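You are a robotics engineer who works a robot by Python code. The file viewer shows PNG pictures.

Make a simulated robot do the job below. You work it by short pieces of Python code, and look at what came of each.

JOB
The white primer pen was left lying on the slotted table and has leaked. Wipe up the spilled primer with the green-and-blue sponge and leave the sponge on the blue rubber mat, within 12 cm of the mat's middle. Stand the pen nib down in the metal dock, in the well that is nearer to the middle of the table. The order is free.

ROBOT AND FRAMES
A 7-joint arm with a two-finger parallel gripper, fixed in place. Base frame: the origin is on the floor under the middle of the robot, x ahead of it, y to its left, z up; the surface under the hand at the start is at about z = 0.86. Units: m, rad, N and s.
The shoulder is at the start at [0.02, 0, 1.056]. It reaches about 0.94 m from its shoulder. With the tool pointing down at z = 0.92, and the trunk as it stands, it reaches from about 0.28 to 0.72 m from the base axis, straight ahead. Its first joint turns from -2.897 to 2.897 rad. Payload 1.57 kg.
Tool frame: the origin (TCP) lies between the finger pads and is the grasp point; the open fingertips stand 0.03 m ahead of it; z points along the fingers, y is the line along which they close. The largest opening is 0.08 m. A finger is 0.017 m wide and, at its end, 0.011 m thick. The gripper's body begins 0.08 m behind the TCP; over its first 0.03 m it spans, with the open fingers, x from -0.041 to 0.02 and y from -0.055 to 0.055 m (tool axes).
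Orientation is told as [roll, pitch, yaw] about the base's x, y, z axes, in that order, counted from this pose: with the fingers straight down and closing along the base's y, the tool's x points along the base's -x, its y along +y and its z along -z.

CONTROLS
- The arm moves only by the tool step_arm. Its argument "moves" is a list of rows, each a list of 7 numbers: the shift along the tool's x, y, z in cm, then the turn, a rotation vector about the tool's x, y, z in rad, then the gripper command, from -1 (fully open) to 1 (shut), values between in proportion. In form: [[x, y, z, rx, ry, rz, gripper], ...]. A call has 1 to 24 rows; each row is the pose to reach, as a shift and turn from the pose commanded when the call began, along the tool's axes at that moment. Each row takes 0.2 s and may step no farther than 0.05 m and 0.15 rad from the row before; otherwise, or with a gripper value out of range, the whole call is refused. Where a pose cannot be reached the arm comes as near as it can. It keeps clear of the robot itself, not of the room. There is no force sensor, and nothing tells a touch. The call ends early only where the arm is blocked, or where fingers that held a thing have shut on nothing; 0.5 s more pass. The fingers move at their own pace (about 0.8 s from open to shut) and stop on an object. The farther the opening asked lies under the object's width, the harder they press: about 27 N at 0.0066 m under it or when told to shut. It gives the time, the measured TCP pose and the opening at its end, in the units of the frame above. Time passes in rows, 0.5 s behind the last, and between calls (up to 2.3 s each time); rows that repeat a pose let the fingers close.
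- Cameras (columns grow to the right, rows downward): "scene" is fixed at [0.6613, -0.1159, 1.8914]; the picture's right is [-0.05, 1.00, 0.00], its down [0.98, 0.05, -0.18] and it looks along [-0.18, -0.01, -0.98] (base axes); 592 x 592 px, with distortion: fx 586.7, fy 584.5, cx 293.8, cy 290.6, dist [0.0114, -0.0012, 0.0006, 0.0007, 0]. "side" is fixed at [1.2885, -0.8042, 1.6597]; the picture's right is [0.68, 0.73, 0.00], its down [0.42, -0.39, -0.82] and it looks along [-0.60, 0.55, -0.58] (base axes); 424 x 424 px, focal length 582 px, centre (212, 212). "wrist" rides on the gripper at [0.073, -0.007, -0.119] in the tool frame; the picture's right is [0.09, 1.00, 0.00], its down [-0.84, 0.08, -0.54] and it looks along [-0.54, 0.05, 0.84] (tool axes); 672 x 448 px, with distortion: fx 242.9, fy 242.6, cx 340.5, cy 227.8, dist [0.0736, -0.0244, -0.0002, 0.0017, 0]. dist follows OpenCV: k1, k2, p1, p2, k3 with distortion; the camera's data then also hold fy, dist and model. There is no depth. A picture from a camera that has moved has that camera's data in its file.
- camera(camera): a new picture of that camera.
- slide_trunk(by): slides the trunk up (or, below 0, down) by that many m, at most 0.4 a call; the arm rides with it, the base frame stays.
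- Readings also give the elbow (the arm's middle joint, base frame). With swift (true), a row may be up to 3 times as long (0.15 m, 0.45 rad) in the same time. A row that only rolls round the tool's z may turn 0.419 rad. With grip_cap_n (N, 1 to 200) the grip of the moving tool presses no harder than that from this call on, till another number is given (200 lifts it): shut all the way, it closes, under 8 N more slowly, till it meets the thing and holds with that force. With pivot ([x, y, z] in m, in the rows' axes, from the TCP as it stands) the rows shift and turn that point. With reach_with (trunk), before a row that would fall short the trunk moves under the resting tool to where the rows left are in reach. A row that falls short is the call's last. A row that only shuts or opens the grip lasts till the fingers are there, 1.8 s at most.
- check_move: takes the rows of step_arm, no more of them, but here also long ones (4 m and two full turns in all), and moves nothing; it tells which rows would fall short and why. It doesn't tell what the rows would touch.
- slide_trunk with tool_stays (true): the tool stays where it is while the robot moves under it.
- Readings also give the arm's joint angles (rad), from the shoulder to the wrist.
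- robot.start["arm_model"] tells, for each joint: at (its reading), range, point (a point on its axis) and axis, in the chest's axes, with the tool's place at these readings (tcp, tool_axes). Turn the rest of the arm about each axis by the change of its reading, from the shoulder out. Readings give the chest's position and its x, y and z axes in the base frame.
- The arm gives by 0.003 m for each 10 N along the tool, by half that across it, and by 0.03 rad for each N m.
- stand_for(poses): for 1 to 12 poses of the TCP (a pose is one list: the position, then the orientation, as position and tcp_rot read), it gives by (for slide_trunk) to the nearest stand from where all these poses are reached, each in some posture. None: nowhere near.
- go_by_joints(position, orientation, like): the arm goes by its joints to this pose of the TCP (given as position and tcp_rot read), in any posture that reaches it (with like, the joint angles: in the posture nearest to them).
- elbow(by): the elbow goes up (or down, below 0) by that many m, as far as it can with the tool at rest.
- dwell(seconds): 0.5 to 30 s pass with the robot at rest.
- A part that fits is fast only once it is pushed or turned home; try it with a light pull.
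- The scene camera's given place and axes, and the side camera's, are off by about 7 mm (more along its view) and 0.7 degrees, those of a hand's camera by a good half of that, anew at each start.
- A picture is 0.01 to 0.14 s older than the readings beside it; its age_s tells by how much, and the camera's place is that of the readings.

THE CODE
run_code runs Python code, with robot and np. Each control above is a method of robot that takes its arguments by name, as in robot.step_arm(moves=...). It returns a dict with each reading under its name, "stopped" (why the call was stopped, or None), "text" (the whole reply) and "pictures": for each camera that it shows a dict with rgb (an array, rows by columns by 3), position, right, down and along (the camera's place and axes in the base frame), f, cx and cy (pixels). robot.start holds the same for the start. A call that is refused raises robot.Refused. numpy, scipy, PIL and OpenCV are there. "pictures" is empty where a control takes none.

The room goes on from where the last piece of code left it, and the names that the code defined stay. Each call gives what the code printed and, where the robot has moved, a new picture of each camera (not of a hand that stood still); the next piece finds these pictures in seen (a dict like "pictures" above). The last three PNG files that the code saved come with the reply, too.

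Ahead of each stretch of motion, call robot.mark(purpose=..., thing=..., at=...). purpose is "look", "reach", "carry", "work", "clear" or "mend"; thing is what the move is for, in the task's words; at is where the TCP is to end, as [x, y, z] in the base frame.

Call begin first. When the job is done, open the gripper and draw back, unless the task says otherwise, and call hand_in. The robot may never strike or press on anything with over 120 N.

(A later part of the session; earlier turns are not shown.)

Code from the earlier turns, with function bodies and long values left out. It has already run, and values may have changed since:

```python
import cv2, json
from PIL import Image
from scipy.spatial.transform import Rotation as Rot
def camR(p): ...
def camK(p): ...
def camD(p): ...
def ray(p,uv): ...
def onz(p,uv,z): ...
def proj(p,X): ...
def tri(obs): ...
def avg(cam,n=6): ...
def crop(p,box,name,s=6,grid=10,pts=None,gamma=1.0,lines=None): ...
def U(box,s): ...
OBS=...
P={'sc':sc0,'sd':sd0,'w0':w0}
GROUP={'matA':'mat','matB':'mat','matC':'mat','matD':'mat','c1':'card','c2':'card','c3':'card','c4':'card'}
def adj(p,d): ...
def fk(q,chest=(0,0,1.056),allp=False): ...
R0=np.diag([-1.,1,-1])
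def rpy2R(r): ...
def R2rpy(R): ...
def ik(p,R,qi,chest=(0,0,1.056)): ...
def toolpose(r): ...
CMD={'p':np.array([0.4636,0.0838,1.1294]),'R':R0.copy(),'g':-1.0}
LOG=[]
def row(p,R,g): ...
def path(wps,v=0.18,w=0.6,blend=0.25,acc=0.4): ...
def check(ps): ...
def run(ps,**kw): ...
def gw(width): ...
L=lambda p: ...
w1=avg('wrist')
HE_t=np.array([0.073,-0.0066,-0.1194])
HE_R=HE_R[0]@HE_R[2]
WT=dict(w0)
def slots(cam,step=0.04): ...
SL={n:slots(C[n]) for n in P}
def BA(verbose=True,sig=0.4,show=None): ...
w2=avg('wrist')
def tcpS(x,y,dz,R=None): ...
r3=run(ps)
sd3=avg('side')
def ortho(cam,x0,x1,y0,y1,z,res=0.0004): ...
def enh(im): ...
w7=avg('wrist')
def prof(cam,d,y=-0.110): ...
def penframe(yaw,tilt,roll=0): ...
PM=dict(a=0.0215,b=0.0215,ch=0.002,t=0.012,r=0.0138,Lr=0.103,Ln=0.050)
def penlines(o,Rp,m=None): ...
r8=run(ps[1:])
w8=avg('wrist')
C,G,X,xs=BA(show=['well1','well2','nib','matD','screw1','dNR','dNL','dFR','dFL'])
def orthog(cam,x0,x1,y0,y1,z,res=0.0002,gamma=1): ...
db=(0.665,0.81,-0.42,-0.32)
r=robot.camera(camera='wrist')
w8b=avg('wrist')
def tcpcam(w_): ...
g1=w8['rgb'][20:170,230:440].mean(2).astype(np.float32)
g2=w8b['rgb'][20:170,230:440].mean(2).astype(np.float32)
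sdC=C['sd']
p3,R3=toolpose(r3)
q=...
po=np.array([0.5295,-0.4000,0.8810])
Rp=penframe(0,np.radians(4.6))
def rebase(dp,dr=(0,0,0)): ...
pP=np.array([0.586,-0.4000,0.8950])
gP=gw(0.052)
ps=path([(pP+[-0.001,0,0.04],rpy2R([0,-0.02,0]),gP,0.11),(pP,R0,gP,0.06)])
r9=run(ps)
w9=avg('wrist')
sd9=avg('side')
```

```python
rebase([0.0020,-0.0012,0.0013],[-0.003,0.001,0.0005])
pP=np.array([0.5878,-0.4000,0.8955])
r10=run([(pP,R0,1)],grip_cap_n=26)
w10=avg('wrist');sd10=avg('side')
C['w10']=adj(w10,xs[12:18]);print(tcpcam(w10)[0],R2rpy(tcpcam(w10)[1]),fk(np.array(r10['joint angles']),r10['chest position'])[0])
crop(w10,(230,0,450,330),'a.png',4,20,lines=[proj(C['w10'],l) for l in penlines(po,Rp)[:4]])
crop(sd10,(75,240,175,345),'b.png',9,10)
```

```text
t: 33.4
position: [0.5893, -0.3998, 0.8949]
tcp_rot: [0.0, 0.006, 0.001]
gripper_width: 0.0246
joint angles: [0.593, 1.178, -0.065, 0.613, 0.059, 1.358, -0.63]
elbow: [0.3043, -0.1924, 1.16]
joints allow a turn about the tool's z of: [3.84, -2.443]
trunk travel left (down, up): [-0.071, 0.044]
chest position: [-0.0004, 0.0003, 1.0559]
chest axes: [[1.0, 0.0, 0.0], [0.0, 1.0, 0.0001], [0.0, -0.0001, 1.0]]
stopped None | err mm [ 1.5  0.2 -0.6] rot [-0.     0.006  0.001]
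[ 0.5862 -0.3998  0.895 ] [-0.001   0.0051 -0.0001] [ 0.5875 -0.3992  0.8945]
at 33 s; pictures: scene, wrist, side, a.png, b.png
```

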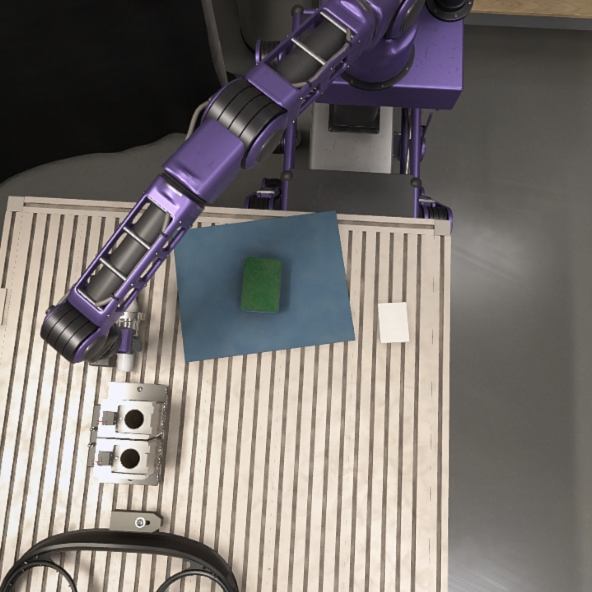

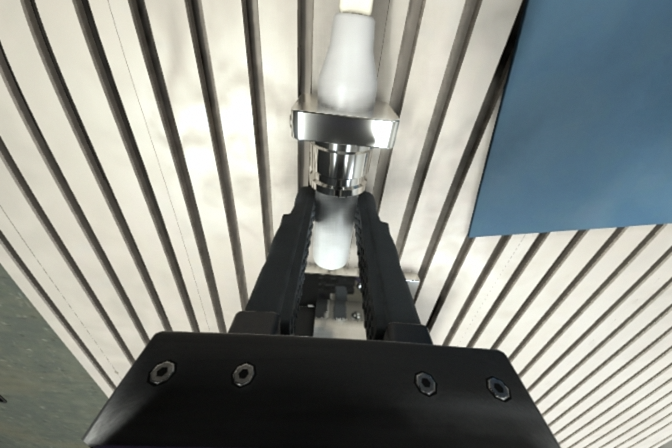

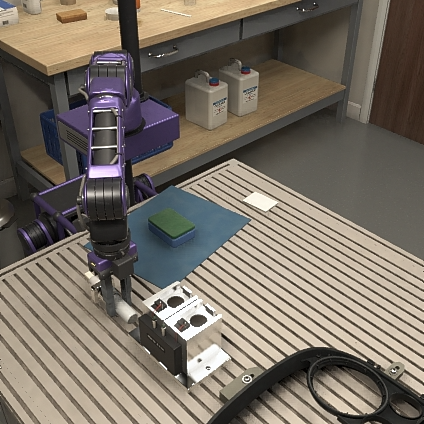

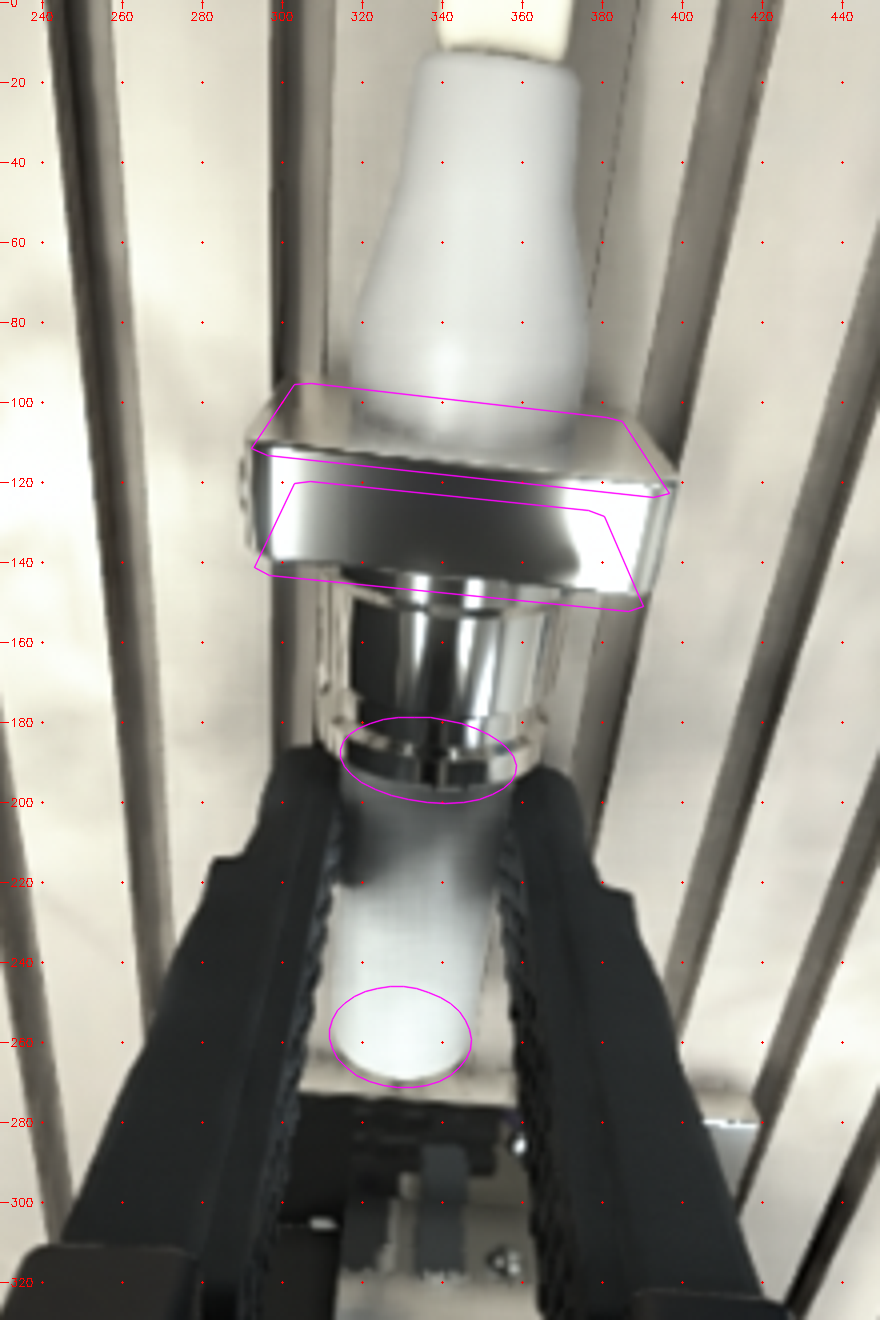

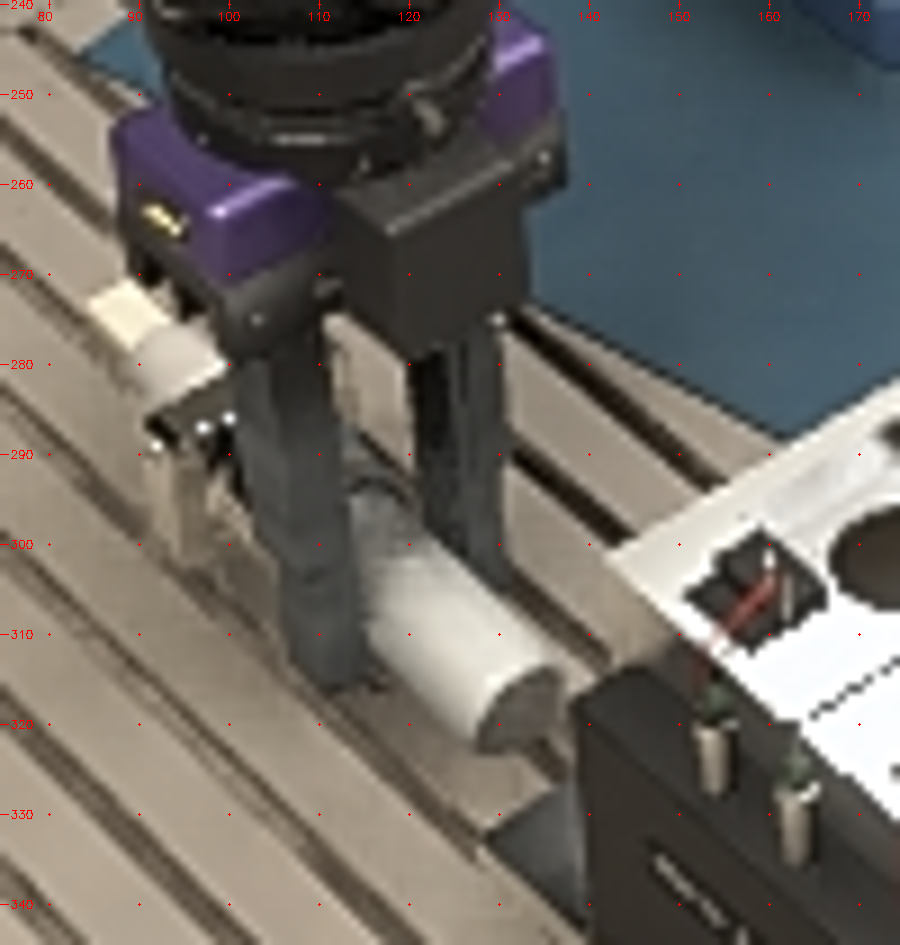

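```python
pT=np.array([0.5877,-0.3998,0.8948]);RT=rpy2R([-0.0005,0.005,0])
pen_t=RT.T@(po-pT);pen_R=RT.T@Rp;print(pen_t,pen_R)
Rup=penframe(0,-np.pi/2)
RD=Rup@pen_R.T
well=np.array([0.7658,-0.3569,0.9436])
pSeat=well-RD@pen_t;print(pSeat,RD)
pH=pSeat+[0,0,0.072]
Ry=lambda d:rpy2R([0,np.radians(d),0])
ps=path([((0.584,-0.398,0.945),Ry(-4),1,0.09),((0.60,-0.385,1.03),Ry(-35),1),((0.67,-0.365,1.095),Ry(-72),1),(pSeat+[-0.002,0,0.098],RD,1,0.11),(pH,RD,1,0.06)],w=0.55)
print(len(ps),check(ps))
for p,R,g in ps:
    print(p,'nib',p+R@(pen_t+pen_R@[-0.05,0,0]),'rear',p+R@(pen_t+pen_R@[0.1,0,0]),'cam',p+R@[0.1,0,-0.135])
print(check(ps[1::2]+[ps[-1],(pSeat,RD,1)]))
```

```text
[ 0.0581 -0.0002  0.0141] [[-0.9972 -0.     -0.0752]
 [ 0.      1.     -0.0005]
 [ 0.0752 -0.0005 -0.9972]]
[ 0.7474 -0.3567  1.0005] [[ 0.0752  0.0005  0.9972]
 [-0.      1.     -0.0005]
 [-0.9972  0.      0.0752]]
22 every row is in reach
[ 0.5875 -0.3999  0.8991] nib [ 0.4796 -0.4     0.8882] rear [ 0.6292 -0.4     0.8777] cam [ 0.4868 -0.3999  1.0336]
[ 0.5867 -0.3994  0.9102] nib [ 0.4789 -0.3996  0.8977] rear [ 0.6287 -0.3996  0.8895] cam [ 0.4839 -0.3994  1.0431]
[ 0.5855 -0.3987  0.9269] nib [ 0.4781 -0.3989  0.9116] rear [ 0.628  -0.3989  0.9073] cam [ 0.4793 -0.3987  1.0572]
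[ 0.5854 -0.3975  0.9444] nib [ 0.4788 -0.3977  0.9241] rear [ 0.6288 -0.3977  0.9268] cam [ 0.4732 -0.3975  1.0695]
[ 0.5873 -0.3954  0.9616] nib [ 0.4828 -0.3956  0.9323] rear [ 0.632  -0.3956  0.9477] cam [ 0.4649 -0.3954  1.0768]
[ 0.5903 -0.3929  0.9787] nib [ 0.4896 -0.393   0.9385] rear [ 0.6363 -0.393   0.9696] cam [ 0.4565 -0.3929  1.0802]
[ 0.5935 -0.3902  0.9957] nib [ 0.4977 -0.3904  0.9448] rear [ 0.6402 -0.3904  0.9916] cam [ 0.4495 -0.3902  1.0822]
[ 0.5969 -0.3876  1.0125] nib [ 0.5072 -0.3878  0.9516] rear [ 0.6438 -0.3878  1.0136] cam [ 0.4444 -0.3876  1.083 ]
[ 0.6025 -0.3848  1.0279] nib [ 0.5198 -0.385   0.9577] rear [ 0.6489 -0.385   1.034 ] cam [ 0.4432 -0.3848  1.0814]
[ 0.6118 -0.3817  1.0406] nib [ 0.5372 -0.3819  0.9618] rear [ 0.6573 -0.3819  1.0516] cam [ 0.4477 -0.3817  1.0765]
[ 0.6233 -0.3783  1.0516] nib [ 0.5576 -0.3785  0.9652] rear [ 0.6674 -0.3785  1.0675] cam [ 0.4563 -0.3783  1.0697]
[ 0.635  -0.375   1.0625] nib [ 0.5791 -0.3752  0.9696] rear [ 0.6771 -0.3752  1.0831] cam [ 0.467  -0.375   1.0624]
[ 0.6468 -0.3716  1.0734] nib [ 0.6012 -0.3718  0.975 ] rear [ 0.6864 -0.3718  1.0984] cam [ 0.4798 -0.3716  1.0551]
[ 0.6588 -0.3683  1.0841] nib [ 0.6241 -0.3685  0.9812] rear [ 0.6955 -0.3685  1.1132] cam [ 0.4947 -0.3683  1.0478]
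[ 0.6731 -0.3653  1.0921] nib [ 0.6498 -0.3655  0.9862] rear [ 0.7065 -0.3654  1.1251] cam [ 0.514  -0.3652  1.0384]
[ 0.6916 -0.3627  1.0958] nib [ 0.6799 -0.3629  0.9879] rear [ 0.7212 -0.3629  1.1321] cam [ 0.5392 -0.3626  1.0251]
[ 0.7123 -0.3603  1.097 ] nib [ 0.7123 -0.3605  0.9885] rear [ 0.7378 -0.3605  1.1363] cam [ 0.5684 -0.3603  1.0103]
[ 0.7315 -0.3582  1.0968] nib [ 0.7421 -0.3584  0.9888] rear [ 0.7529 -0.3584  1.1384] cam [ 0.5968 -0.3582  0.9964]
[ 0.7431 -0.357   1.0918] nib [ 0.76   -0.3572  0.9846] rear [ 0.7621 -0.3572  1.1346] cam [ 0.6144 -0.3569  0.9838]
[ 0.7466 -0.3567  1.0823] nib [ 0.7649 -0.3569  0.9754] rear [ 0.765  -0.3569  1.1254] cam [ 0.6194 -0.3566  0.9725]
[ 0.7472 -0.3567  1.0749] nib [ 0.7656 -0.3569  0.968 ] rear [ 0.7656 -0.3569  1.118 ] cam [ 0.6201 -0.3566  0.965 ]
[ 0.7474 -0.3567  1.0725] nib [ 0.7658 -0.3569  0.9656] rear [ 0.7658 -0.3569  1.1156] cam [ 0.6203 -0.3566  0.9626]
every row is in reach
at 33 s; pictures: scene, wrist, side
```

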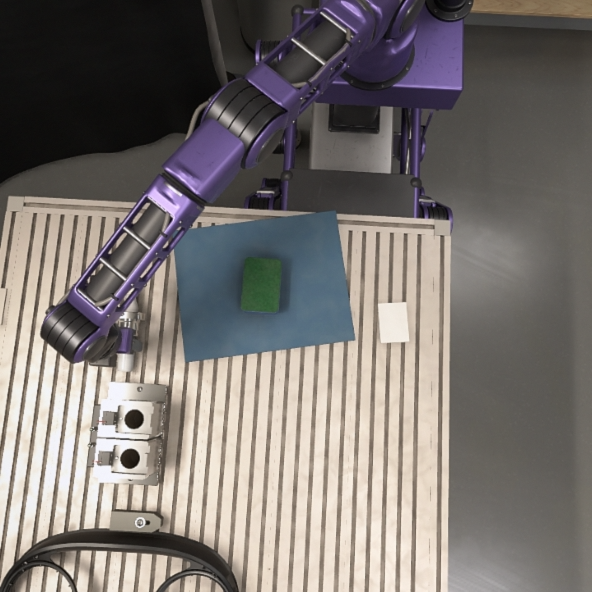

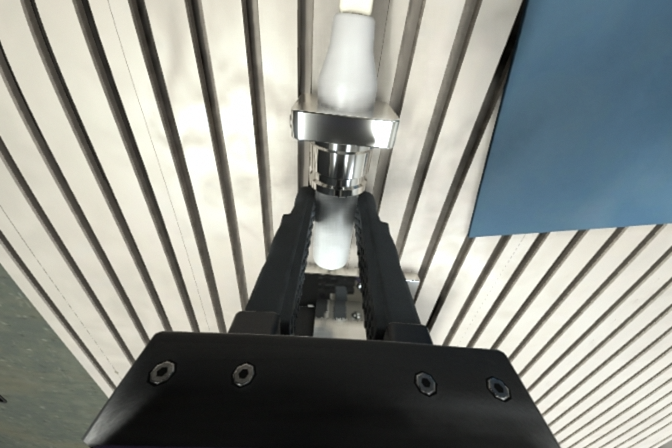

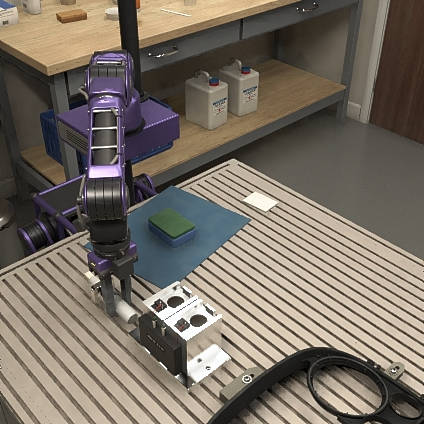

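```python
robot.mark(purpose='carry',thing='white primer pen to the dock well nearer the middle of the table',at=L(pSeat))
r11=run(ps)
w11=avg('wrist');sd11=avg('side');sc11=avg('scene')
def est(r,w_):
    a_,Ra=toolpose(r);b_,Rb=tcpcam(w_);c_,Rc=fk(np.array(r['joint angles']),r['chest position'])
    print('read',a_,'cam',b_,'fk',c_)
    return (a_+b_+c_)/3,Rot.from_matrix([Ra,Rb,Rc]).mean().as_matrix()
p,R=est(r11,w11);o11,Rp11=p+R@pen_t,R@pen_R;print(o11,Rp11)
crop(sd11,(150,220,260,350),'a.png',9,10,lines=[proj(C['sd'],l) for l in penlines(o11,Rp11)])
crop(sc11,(50,400,170,510),'b.png',9,10,lines=[proj(C['sc'],l) for l in penlines(o11,Rp11)])
WTa=adj(WT,xs[12:18])
crop(w11,(230,0,450,330),'c.png',4,20,lines=[proj(WTa,l) for l in penlines(pen_t,pen_R)[:4]])
```

```text
t: 36.2
position: [0.6258, -0.3761, 1.0526]
tcp_rot: [0.003, -0.855, 0.0]
gripper_width: 0.0
joint angles: [0.956, 0.679, 0.384, 1.374, 0.614, 0.534, -1.178]
elbow: [0.1761, -0.1984, 1.3148]
joints allow a turn about the tool's z of: [4.538, -2.967]
trunk travel left (down, up): [-0.072, 0.043]
chest position: [0.0, -0.001, 1.0562]
chest axes: [[1.0, 0.0, 0.0001], [0.0, 1.0, 0.0001], [-0.0001, -0.0001, 1.0]]
stopped in row 12: the held thing left the tool; the commanded pose is now the measured one
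stopped stopped in row 12: the held thing left the tool; the commanded pose is now the measured one | err mm [-121.5769  -19.4     -19.9058] rot [0.0011 0.7911 0.0034]
read [ 0.6258 -0.3761  1.0526] cam [ 0.6268 -0.3764  1.0522] fk [ 0.6265 -0.3768  1.0527]
[ 0.5989 -0.3766  0.9994] [[ 0.711  -0.003  -0.7031]
 [ 0.0007  1.     -0.0037]
 [ 0.7032  0.0021  0.711 ]]
at 36 s; pictures: scene, wrist, side, a.png, b.png, c.png
```

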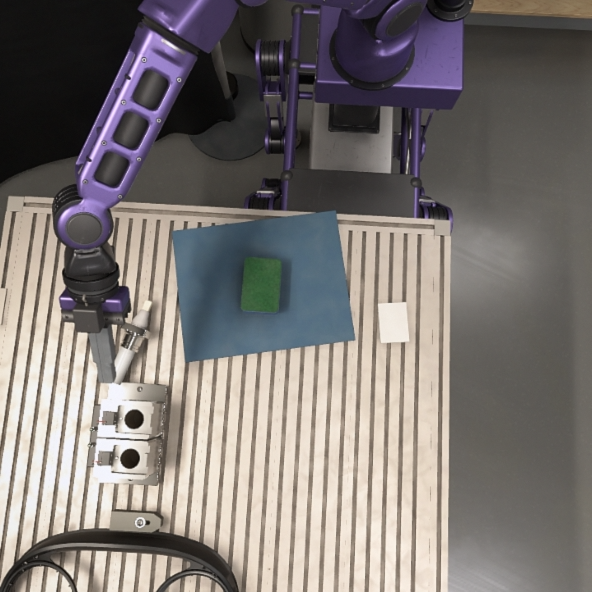

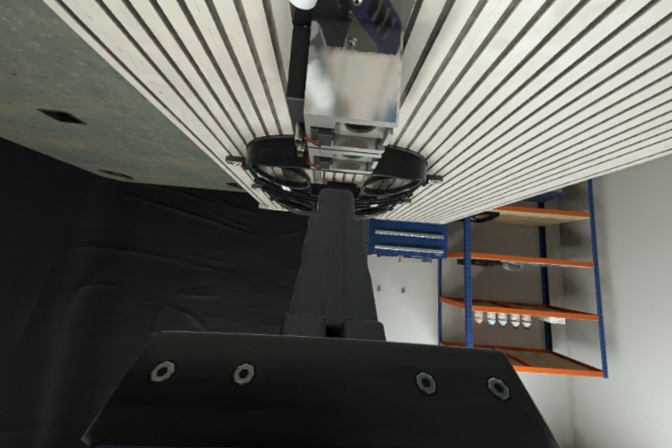

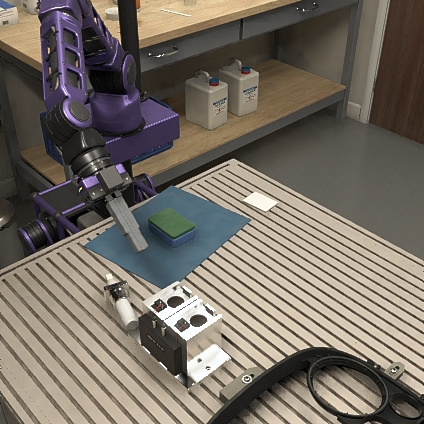

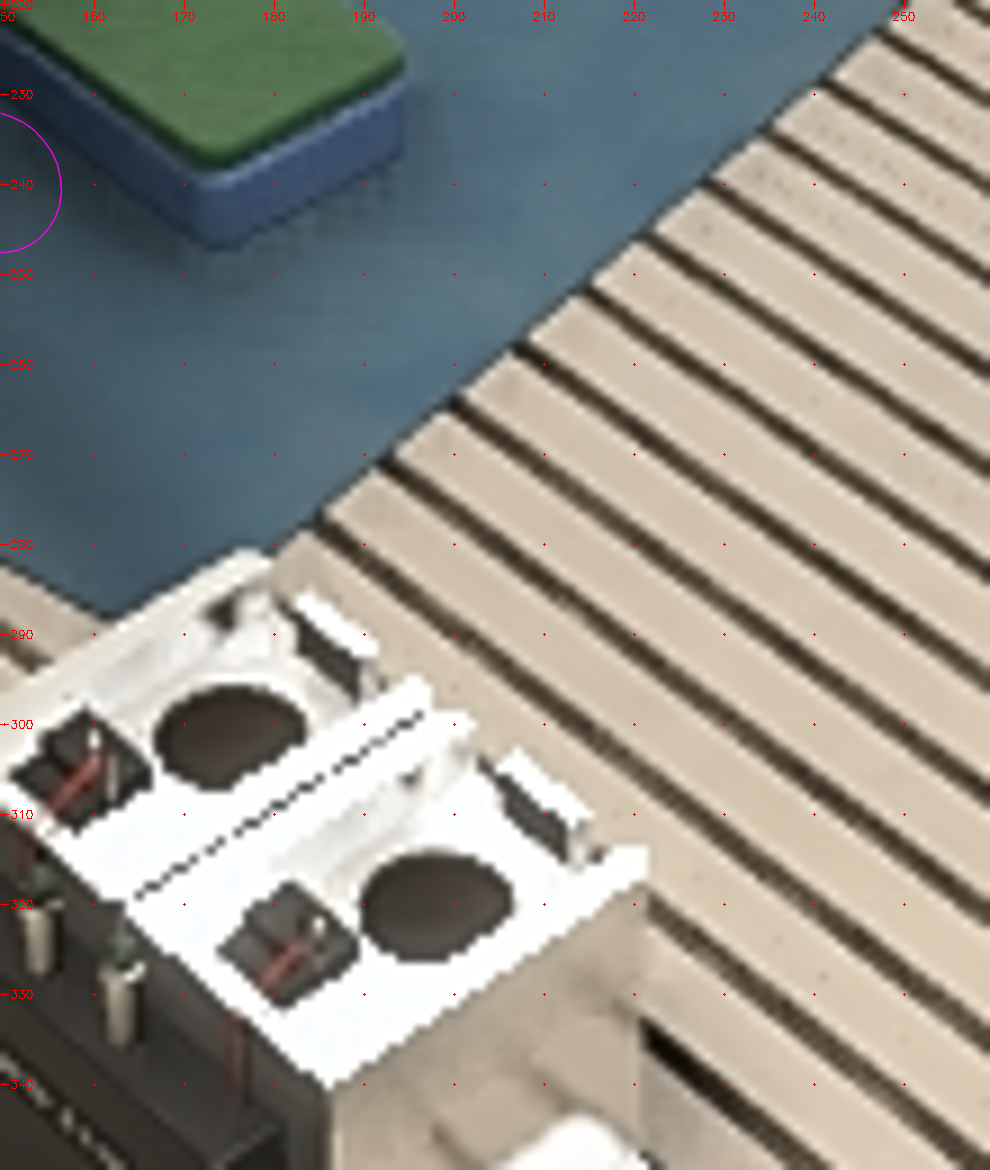

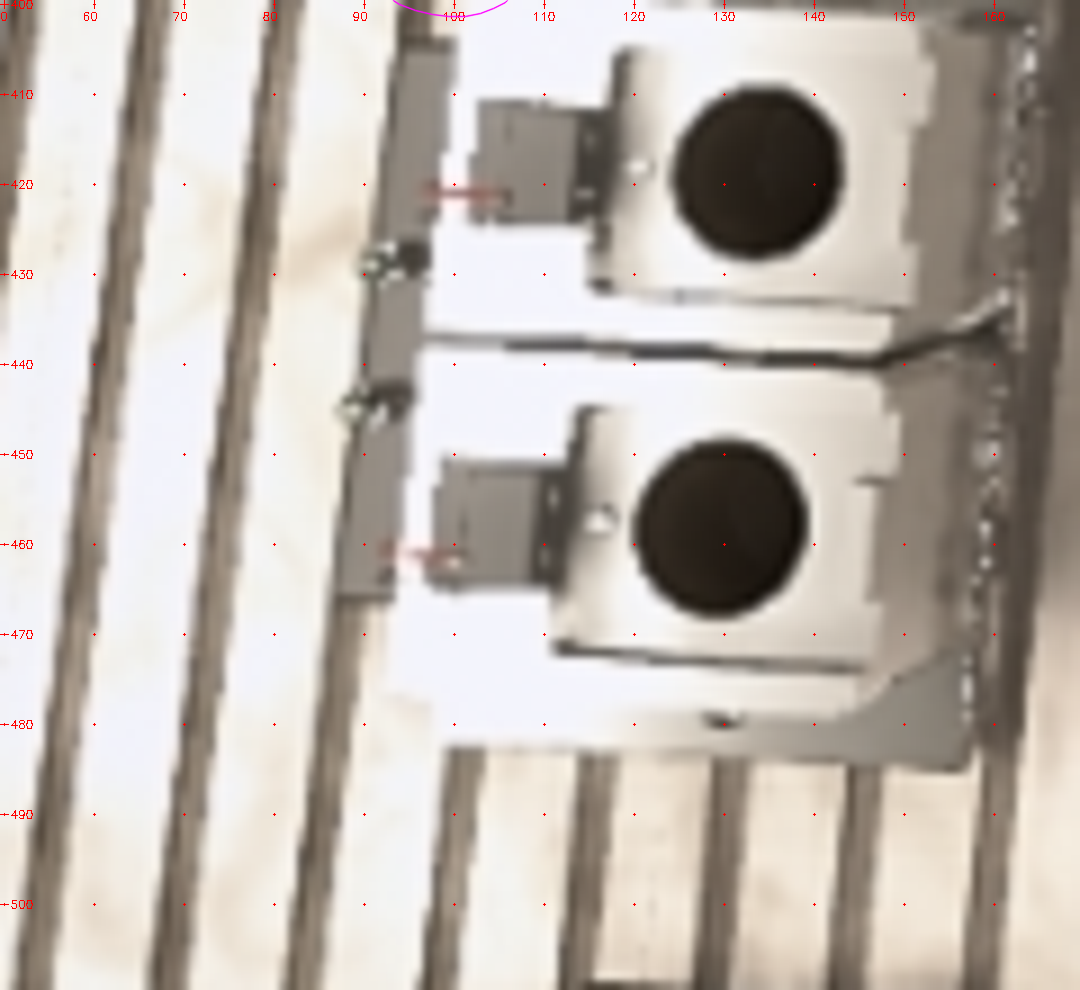

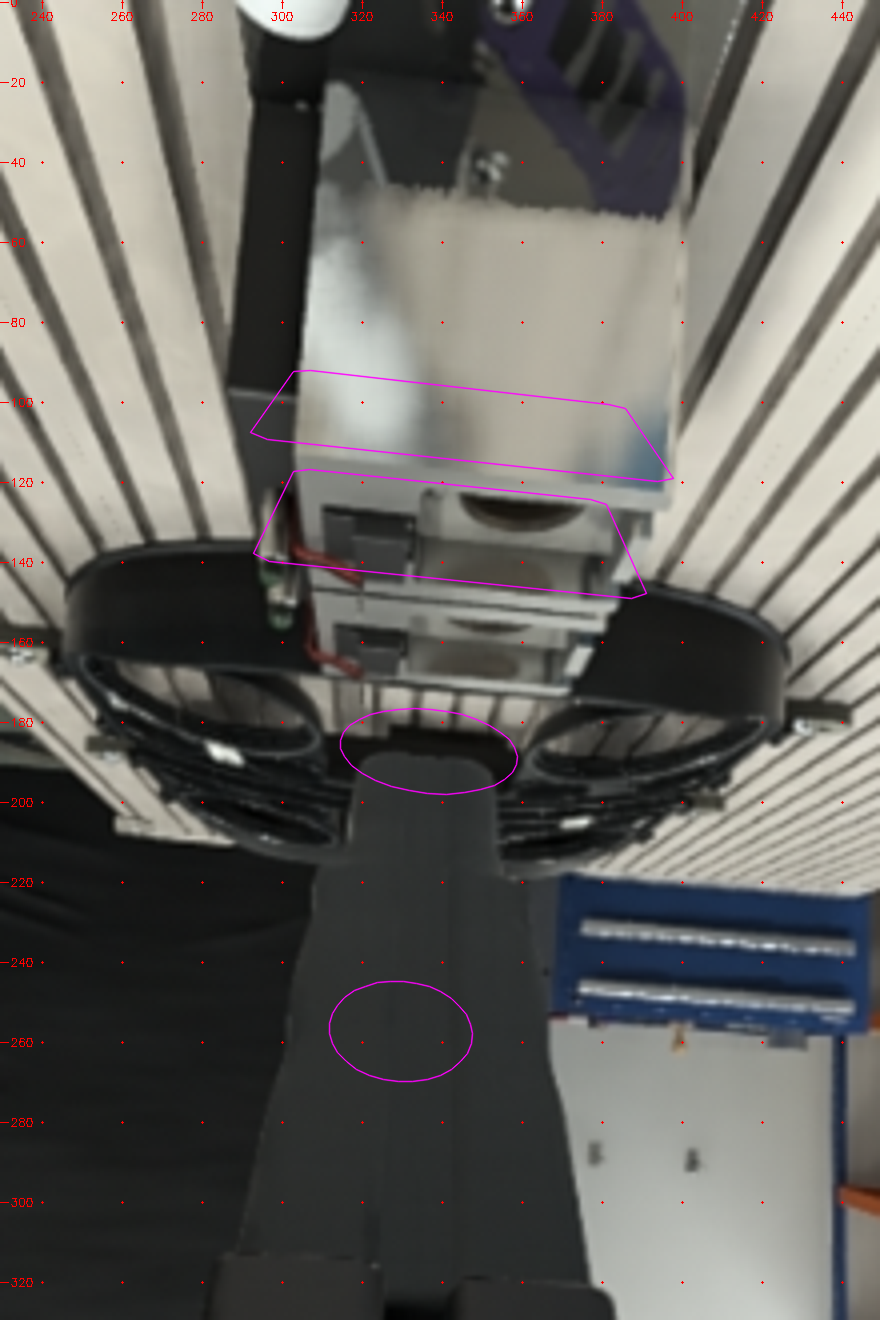

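```python
print([repr(float(x[2])) for x in ps][:6])
CMD['p'],CMD['R'],CMD['g']=p.copy(),R.copy(),1.0
crop(sc11,(95,285,185,405),'a.png',9,10)
crop(sd11,(85,260,165,345),'b.png',12,10)
crop(w11,(270,90,420,200),'c.png',9,10,gamma=0.8)
C['w11']=adj(w11,xs[12:18])
print('far edge',onz(C['w11'],[(258,208),(400,220),(445,223)],0.86))
print('pin1',tri([(C['w8'],np.array((330,304))),(C['sd'],np.array((160,301)))]),tri([(C['w8'],np.array((330,294))),(C['sd'],np.array((160,304))),(C['sc'],np.array((105,421.5)))]))
```

```text
['1.0', '1.0', '1.0', '1.0', '1.0', '1.0']
far edge [[ 1.565  -0.6841  0.86  ]
 [ 1.5695 -0.0474  0.86  ]
 [ 1.5554  0.1528  0.86  ]]
pin1 (array([ 0.7123, -0.3932,  0.9736]), [array([-0.3, -0.2]), array([ 0.1, -0.1])]) (array([ 0.7108, -0.3937,  0.9646]), [array([-0.3,  1. ]), array([-0.4,  0.5]), array([ 0.8, -0.3])])
at 36 s; pictures: a.png, b.png, c.png
```

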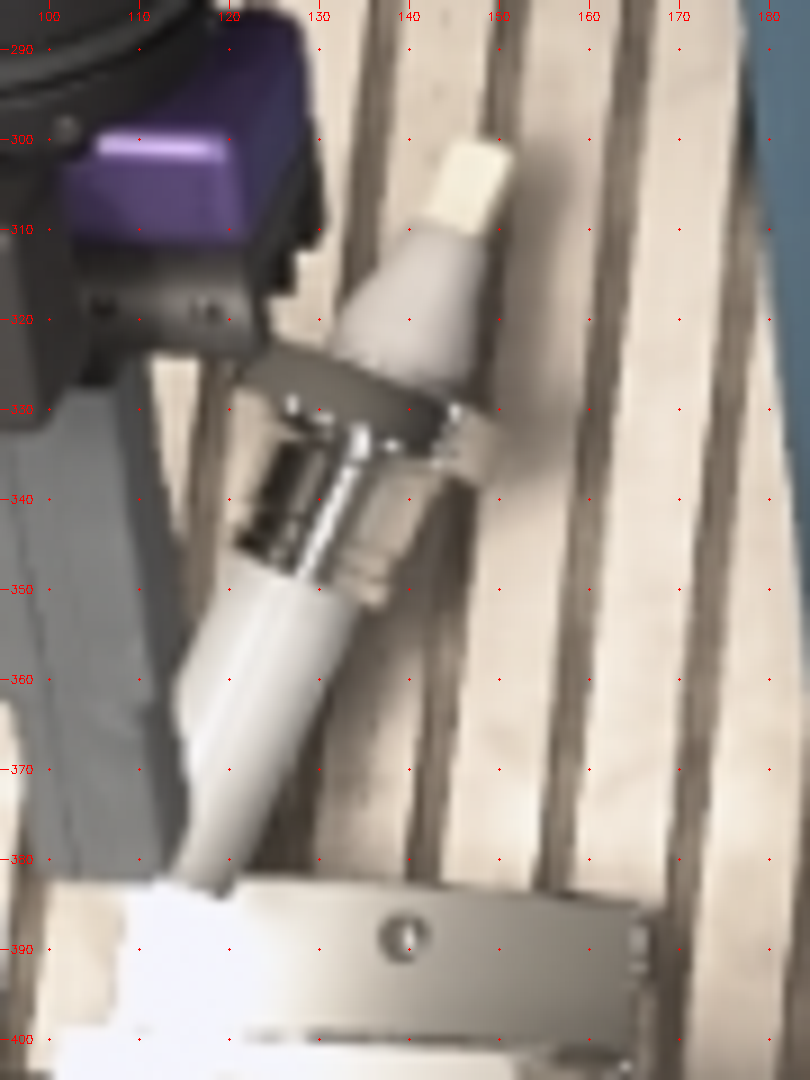

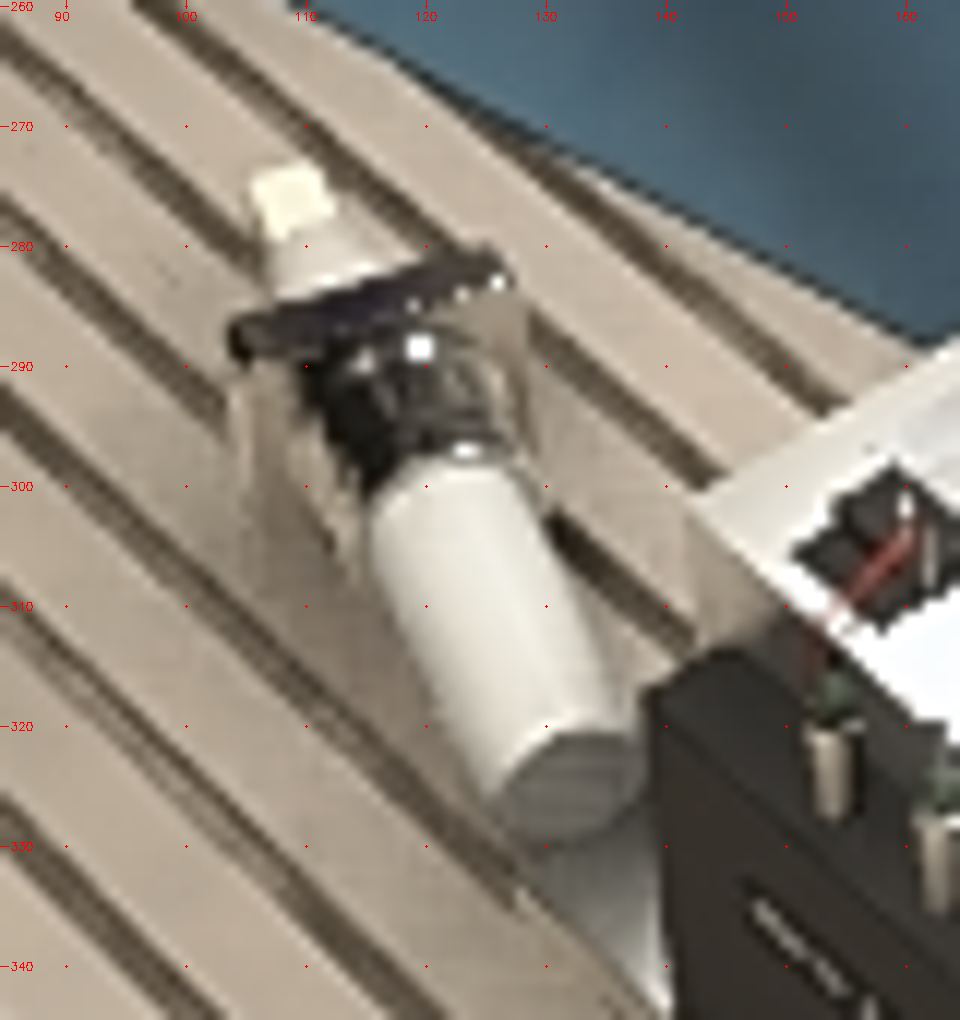

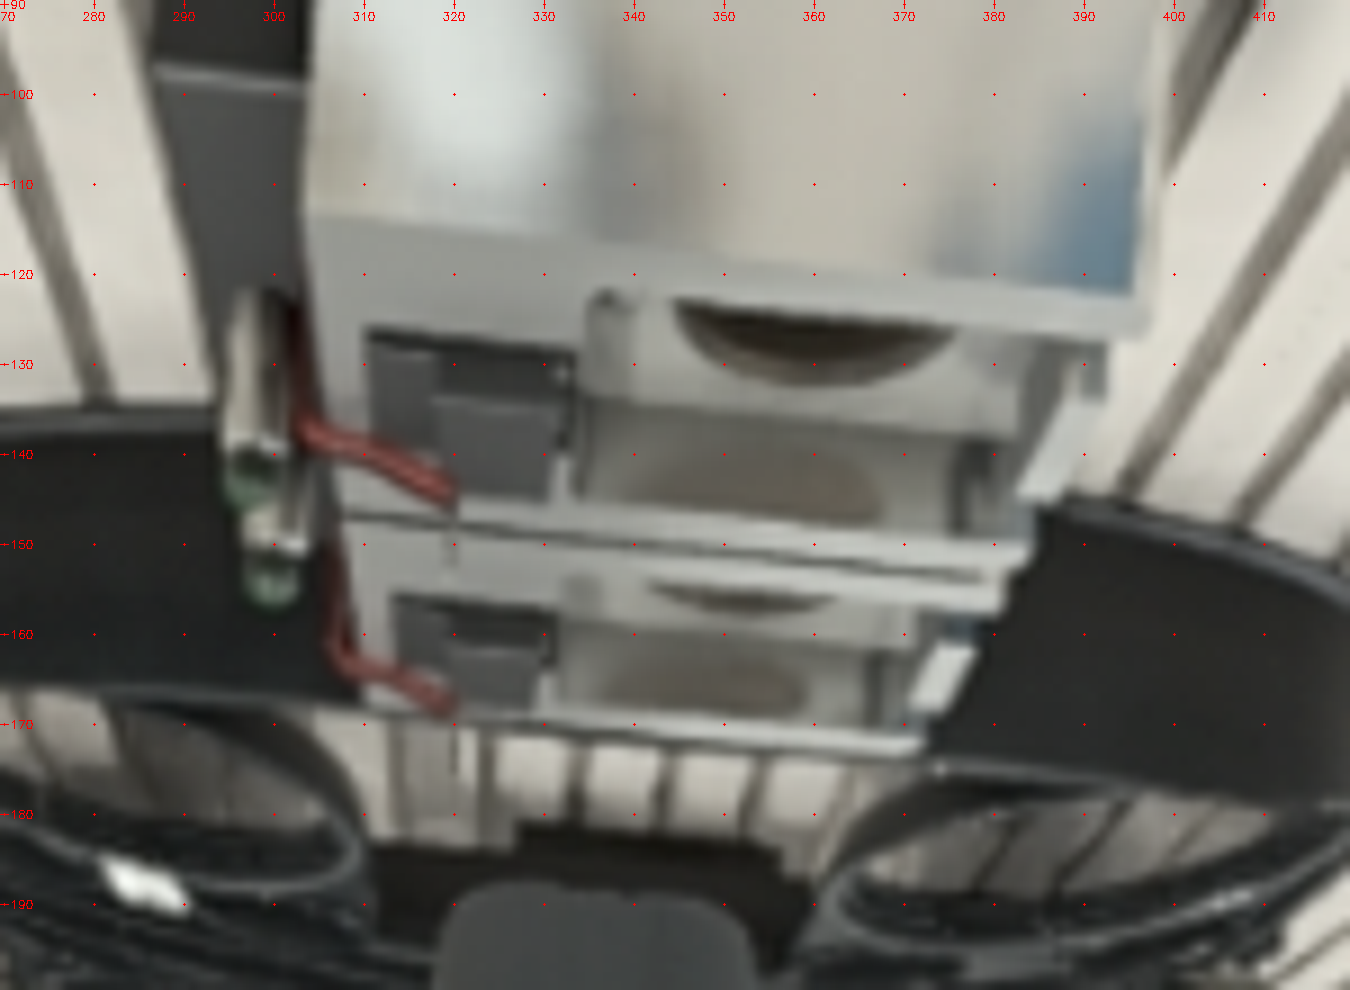

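```python
P['w11']=w11;SL['w11']=slots(C['w11'],0.03)
OBS['dNR']['w11']=(303.3,113.3);OBS['dNL']['w11']=(397.5,122.8);OBS['dFR']['w11']=(309.7,168.3);OBS['dFL']['w11']=(372,173);OBS['screw1']['w11']=(355.5,2)
del OBS['screw1']['w11']
C2,G,X,xs=BA(show=['well1','well2','dNR','dNL','dFR','dFL']);C.update(C2)
nb=tri([(C['sc'],np.array((148.8,300.3))),(C['sd'],np.array((108,273.9)))]);print(nb)
d=ray(C['sd'],(132,325.3));o=C['sd']['position']
ts=np.linspace(0.9,1.2,3000);dd=np.linalg.norm(o+ts[:,None]*d-nb[0],axis=1);i=np.argmax(dd<0.150);rr=o+ts[i]*d;print(rr,proj(C['sc'],rr))
print(tri([(C['sc'],np.array((112.3,381))),(C['sd'],np.array((132,325.3)))]))
rr=tri([(C['sc'],np.array((112.3,381))),(C['sd'],np.array((132,325.3)))])[0]
ax=rr-nb[0];ax/=np.linalg.norm(ax);yawp,tiltp=np.arctan2(ax[1],ax[0]),-np.arcsin(ax[2]);print(np.degrees([yawp,tiltp]))
po2=nb[0]+0.05*ax;Rp2=penframe(yawp,tiltp);print(po2)
crop(sc11,(95,285,185,405),'a.png',9,10,lines=[proj(C['sc'],l) for l in penlines(po2,Rp2)])
crop(sd11,(85,260,165,345),'b.png',12,10,lines=[proj(C['sd'],l) for l in penlines(po2,Rp2)])
# finger outline on its camera-side face, and the pen in the old grip
WTa=adj(WT,xs[12:18])
def toolplane(img,x=0.0085,res=0.00015):
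    zz,yy=np.meshgrid(np.arange(0.04,-0.09,-res),np.arange(-0.05,0.05,res),indexing='ij')
    uv=proj(WTa,np.c_[np.full(zz.size,x),yy.ravel(),zz.ravel()]).astype(np.float32).reshape(*zz.shape,2)
    im=cv2.remap((255*(img['rgb']/255.)**0.6).astype(np.uint8),uv[...,0],uv[...,1],cv2.INTER_CUBIC)
    for z in range(-80,40,10):
        cv2.putText(im,str(z),(0,int((0.04-z/1000)/res)+4),0,0.4,(255,0,0),1)
        for y in range(-40,50,10): cv2.circle(im,(int((y/1000+0.05)/res),int((0.04-z/1000)/res)),1,(255,0,0),-1)
    return im
Image.fromarray(np.hstack([toolplane(w9),toolplane(w10)])).save('c.png')
```

```text
cost 38.22760598761513
[[ 0.0028 -0.0024  0.0045 -0.0033  0.0053 -0.0024]
 [-0.003  -0.0031  0.0026 -0.0105 -0.0008 -0.0033]
 [ 0.0022 -0.0012  0.0038 -0.0015  0.0073 -0.004 ]
 [-0.0003 -0.      0.0006  0.0003 -0.     -0.0014]
 [-0.0004  0.      0.0004 -0.0002 -0.0006 -0.0002]
 [ 0.0001  0.      0.     -0.0001 -0.0006 -0.0008]
 [ 0.0002  0.0001 -0.0001 -0.0009  0.0014  0.0009]
 [ 0.0002 -0.0001 -0.0002  0.0006  0.0006 -0.0003]
 [-0.0002  0.0001 -0.0001  0.0007 -0.0006  0.0004]
 [-0.0002  0.0003 -0.0005 -0.0011 -0.0001  0.0008]]
sd he [0.0003 0.0004 0.0009 0.001  0.0014 0.0011]
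{'card': 0.8652, 'dock': 0.9561, 'mat': 0.8625, 'table': 0.8598} [0.0009 0.0008 0.0009 0.0008]
tb [ 2.7451 24.9425 -1.0922 41.0679] ft [ 0.4034 -0.5086  0.0806  0.004   0.1684 -0.5391  0.1045 -0.0624]
well1 [ 0.706  -0.3567  0.9435] [0.0011 0.0007 0.0013] {'sc': (-0.0, -0.0), 'sd': (0.1, 0.0)}
well2 [ 0.766  -0.3568  0.9435] [0.0011 0.0008 0.0013] {'sc': (0.0, 0.0), 'sd': (-0.0, -0.0)}
dNR [ 0.6774 -0.4067  0.9562] [0.0011 0.0006 0.0008] {'w8': (0.2, -0.1), 'sd': (0.0, 0.4), 'w7': (0.2, 0.5), 'w11': (-0.1, -0.7)}
dNL [ 0.6776 -0.3293  0.9561] [0.001  0.0006 0.0008] {'w8': (0.2, 0.7), 'sd': (-0.4, 0.0), 'w0': (0.1, 0.2), 'w11': (0.1, -0.3)}
dFR [ 0.7951 -0.4079  0.9561] [0.0013 0.0008 0.0008] {'w8': (-0.2, 0.0), 'sd': (-0.0, 0.0), 'w11': (0.2, -0.1)}
dFL [ 0.7941 -0.3282  0.9561] [0.0011 0.0007 0.0008] {'w8': (-1.0, -0.1), 'sd': (0.1, -1.2), 'w0': (0.4, -0.1), 'sc': (-0.1, -0.0), 'w11': (-0.9, 0.6)}
(array([ 0.5073, -0.3676,  0.8824]), [array([-0., -0.]), array([0., 0.])])
[ 0.65   -0.4138  0.8812] [113.2373 381.7528]
(array([ 0.6495, -0.4146,  0.8817]), [array([0.4, 0.4]), array([-0.5, -0.1])])
[-18.2694   0.2713]
[ 0.5548 -0.3833  0.8822]
at 36 s; pictures: a.png, b.png, c.png
```

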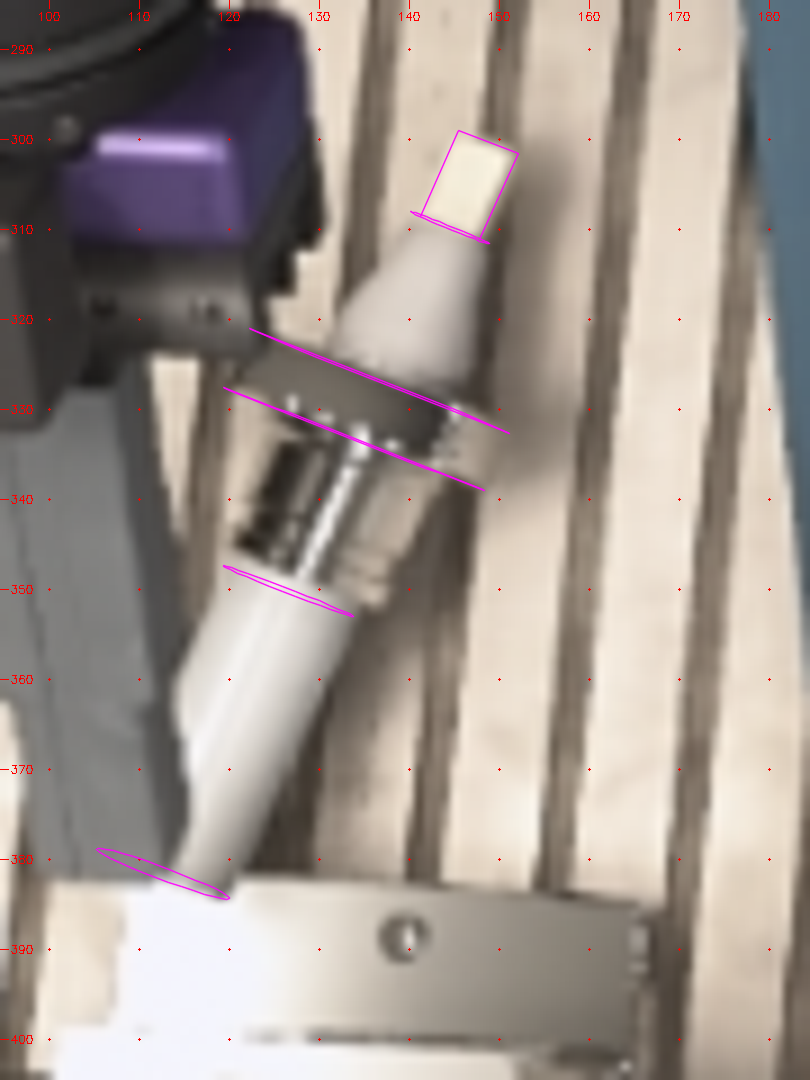

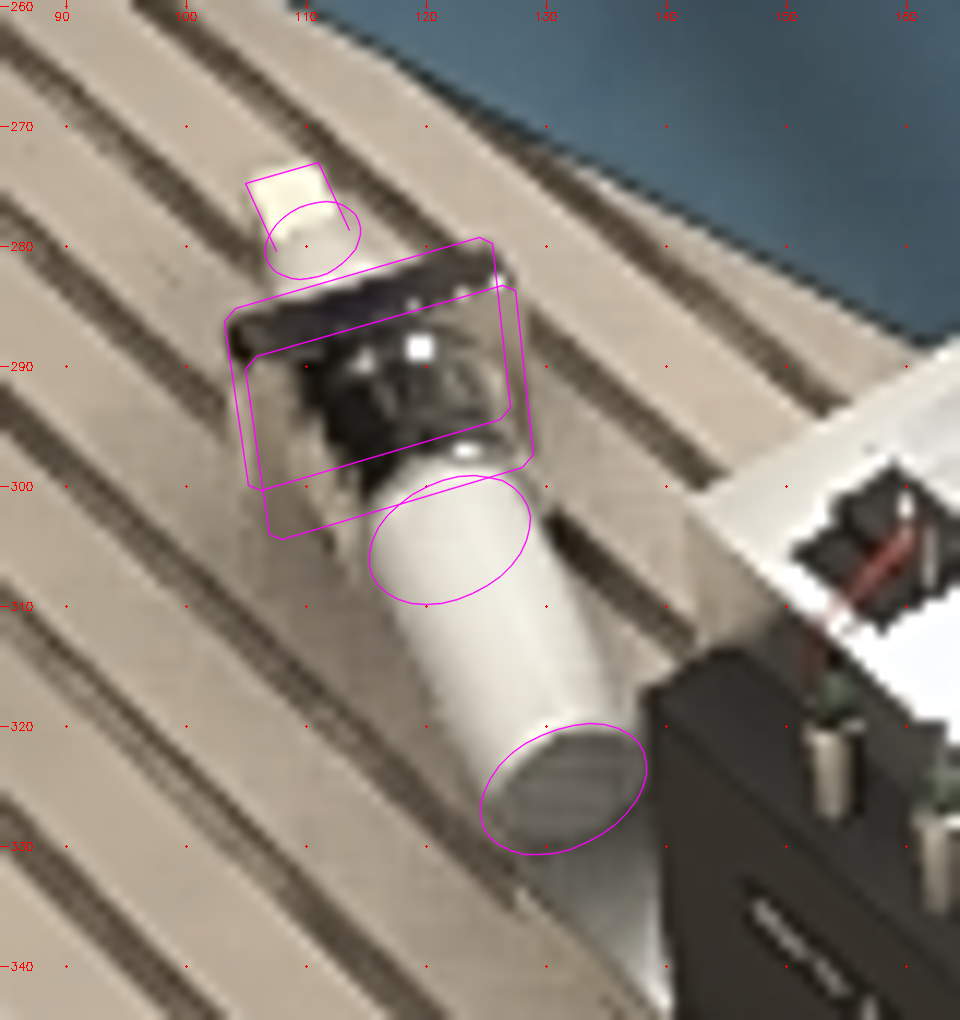

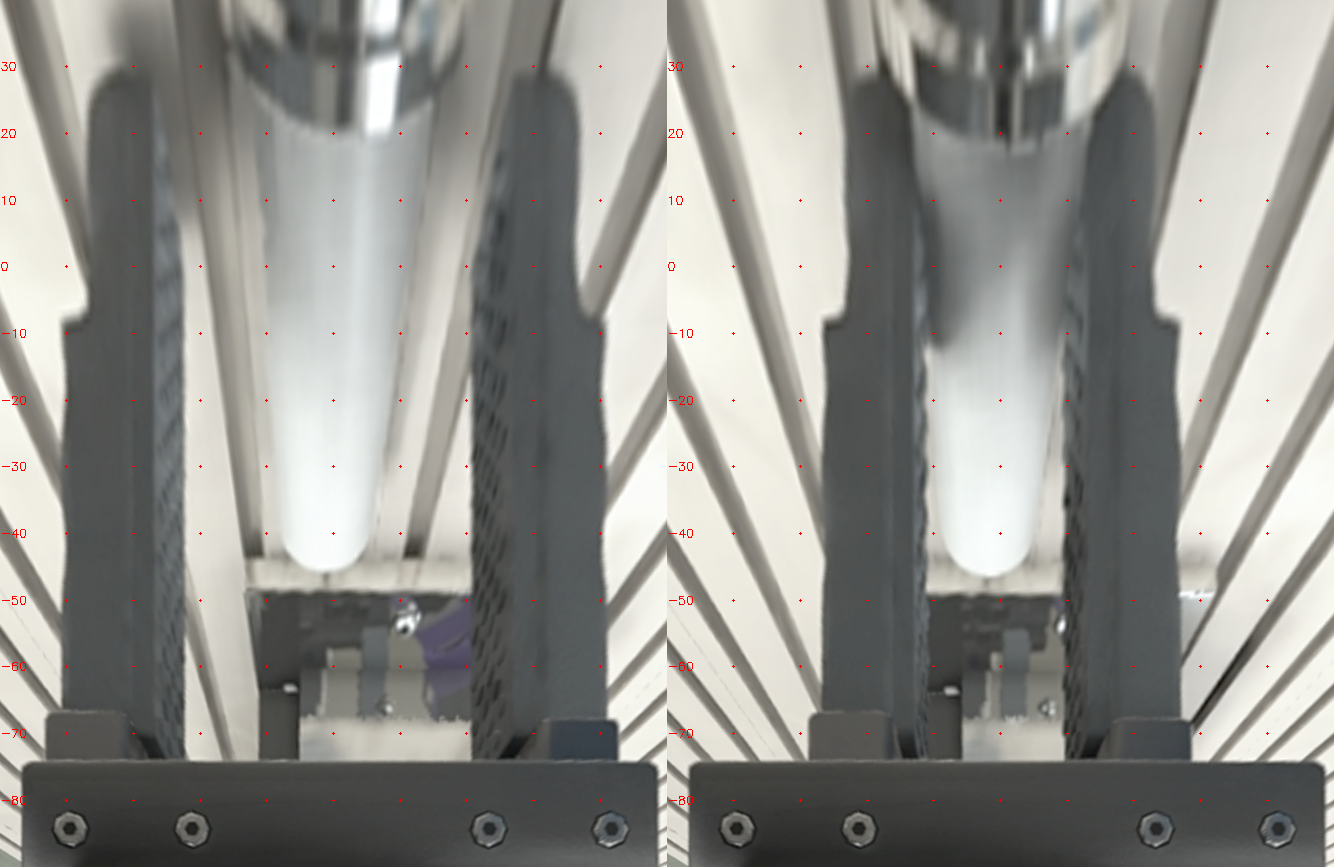

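```python
RG=rpy2R([0,np.radians(4),yawp]);gP=gw(0.058)
gp=po2+0.0285*Rp2[:,0];pG=gp-RG[:,2]*((0.8945-gp[2])/-RG[2,2]);print(gp,pG)
RG0=rpy2R([0,np.radians(1),yawp])
ps=path([(pG+[0.001,0,0.055],RG0,gP,0.15),(pG,RG,gP,0.06)]);print(len(ps),check(ps))
for p_,R_,g_ in ps[::2]: print(p_,'tip',p_+0.03*R_[:,2],round(g_,2))
robot.mark(purpose='mend',thing='white primer pen',at=L(pG))
r12=run(ps,grip_cap_n=200)
w12=avg('wrist');sd12=avg('side')
p,R=est(r12,w12)
crop(w12,(230,20,450,330),'a.png',4,20,lines=[proj(WTa,l) for l in penlines(R.T@(po2-p),R.T@Rp2)])
crop(sd12,(75,240,175,345),'b.png',9,10)
```

```text
[ 0.5819 -0.3923  0.882 ] [ 0.5827 -0.3925  0.8945]
15 every row is in reach
[ 0.6253 -0.3769  1.0498] tip [ 0.6475 -0.3769  1.0296] 0.96
[ 0.6168 -0.3801  1.0293] tip [ 0.6351 -0.3807  1.0056] 0.67
[ 0.6059 -0.3842  1.0031] tip [ 0.6186 -0.3851  0.9759] 0.3
[ 0.5951 -0.3882  0.9769] tip [ 0.6015 -0.3889  0.9476] -0.06
[ 0.5856 -0.3918  0.9511] tip [ 0.5862 -0.3918  0.9211] -0.38
[ 0.5833 -0.3925  0.9271] tip [ 0.5822 -0.3922  0.8972] -0.45
[ 0.5829 -0.3925  0.9043] tip [ 0.5812 -0.392   0.8743] -0.45
[ 0.5827 -0.3925  0.8945] tip [ 0.5807 -0.3919  0.8646] -0.45
t: 39.6
position: [0.5817, -0.3927, 0.896]
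tcp_rot: [0.0, 0.069, -0.318]
gripper_width: 0.0586
joint angles: [0.56, 1.225, -0.164, 0.524, 0.134, 1.464, -0.323]
elbow: [0.3129, -0.193, 1.1448]
joints allow a turn about the tool's z of: [3.491, -2.793]
trunk travel left (down, up): [-0.072, 0.043]
chest position: [0.0001, -0.0009, 1.0562]
chest axes: [[1.0, 0.0, 0.0], [0.0, 1.0, 0.0], [0.0, 0.0, 1.0]]
stopped None | err mm [-1.0015 -0.1756  1.5   ] rot [-0.0003 -0.0008  0.0009]
read [ 0.5817 -0.3927  0.896 ] cam [ 0.5822 -0.3917  0.8953] fk [ 0.5837 -0.3934  0.8955]
at 40 s; pictures: scene, wrist, side, a.png, b.png
```

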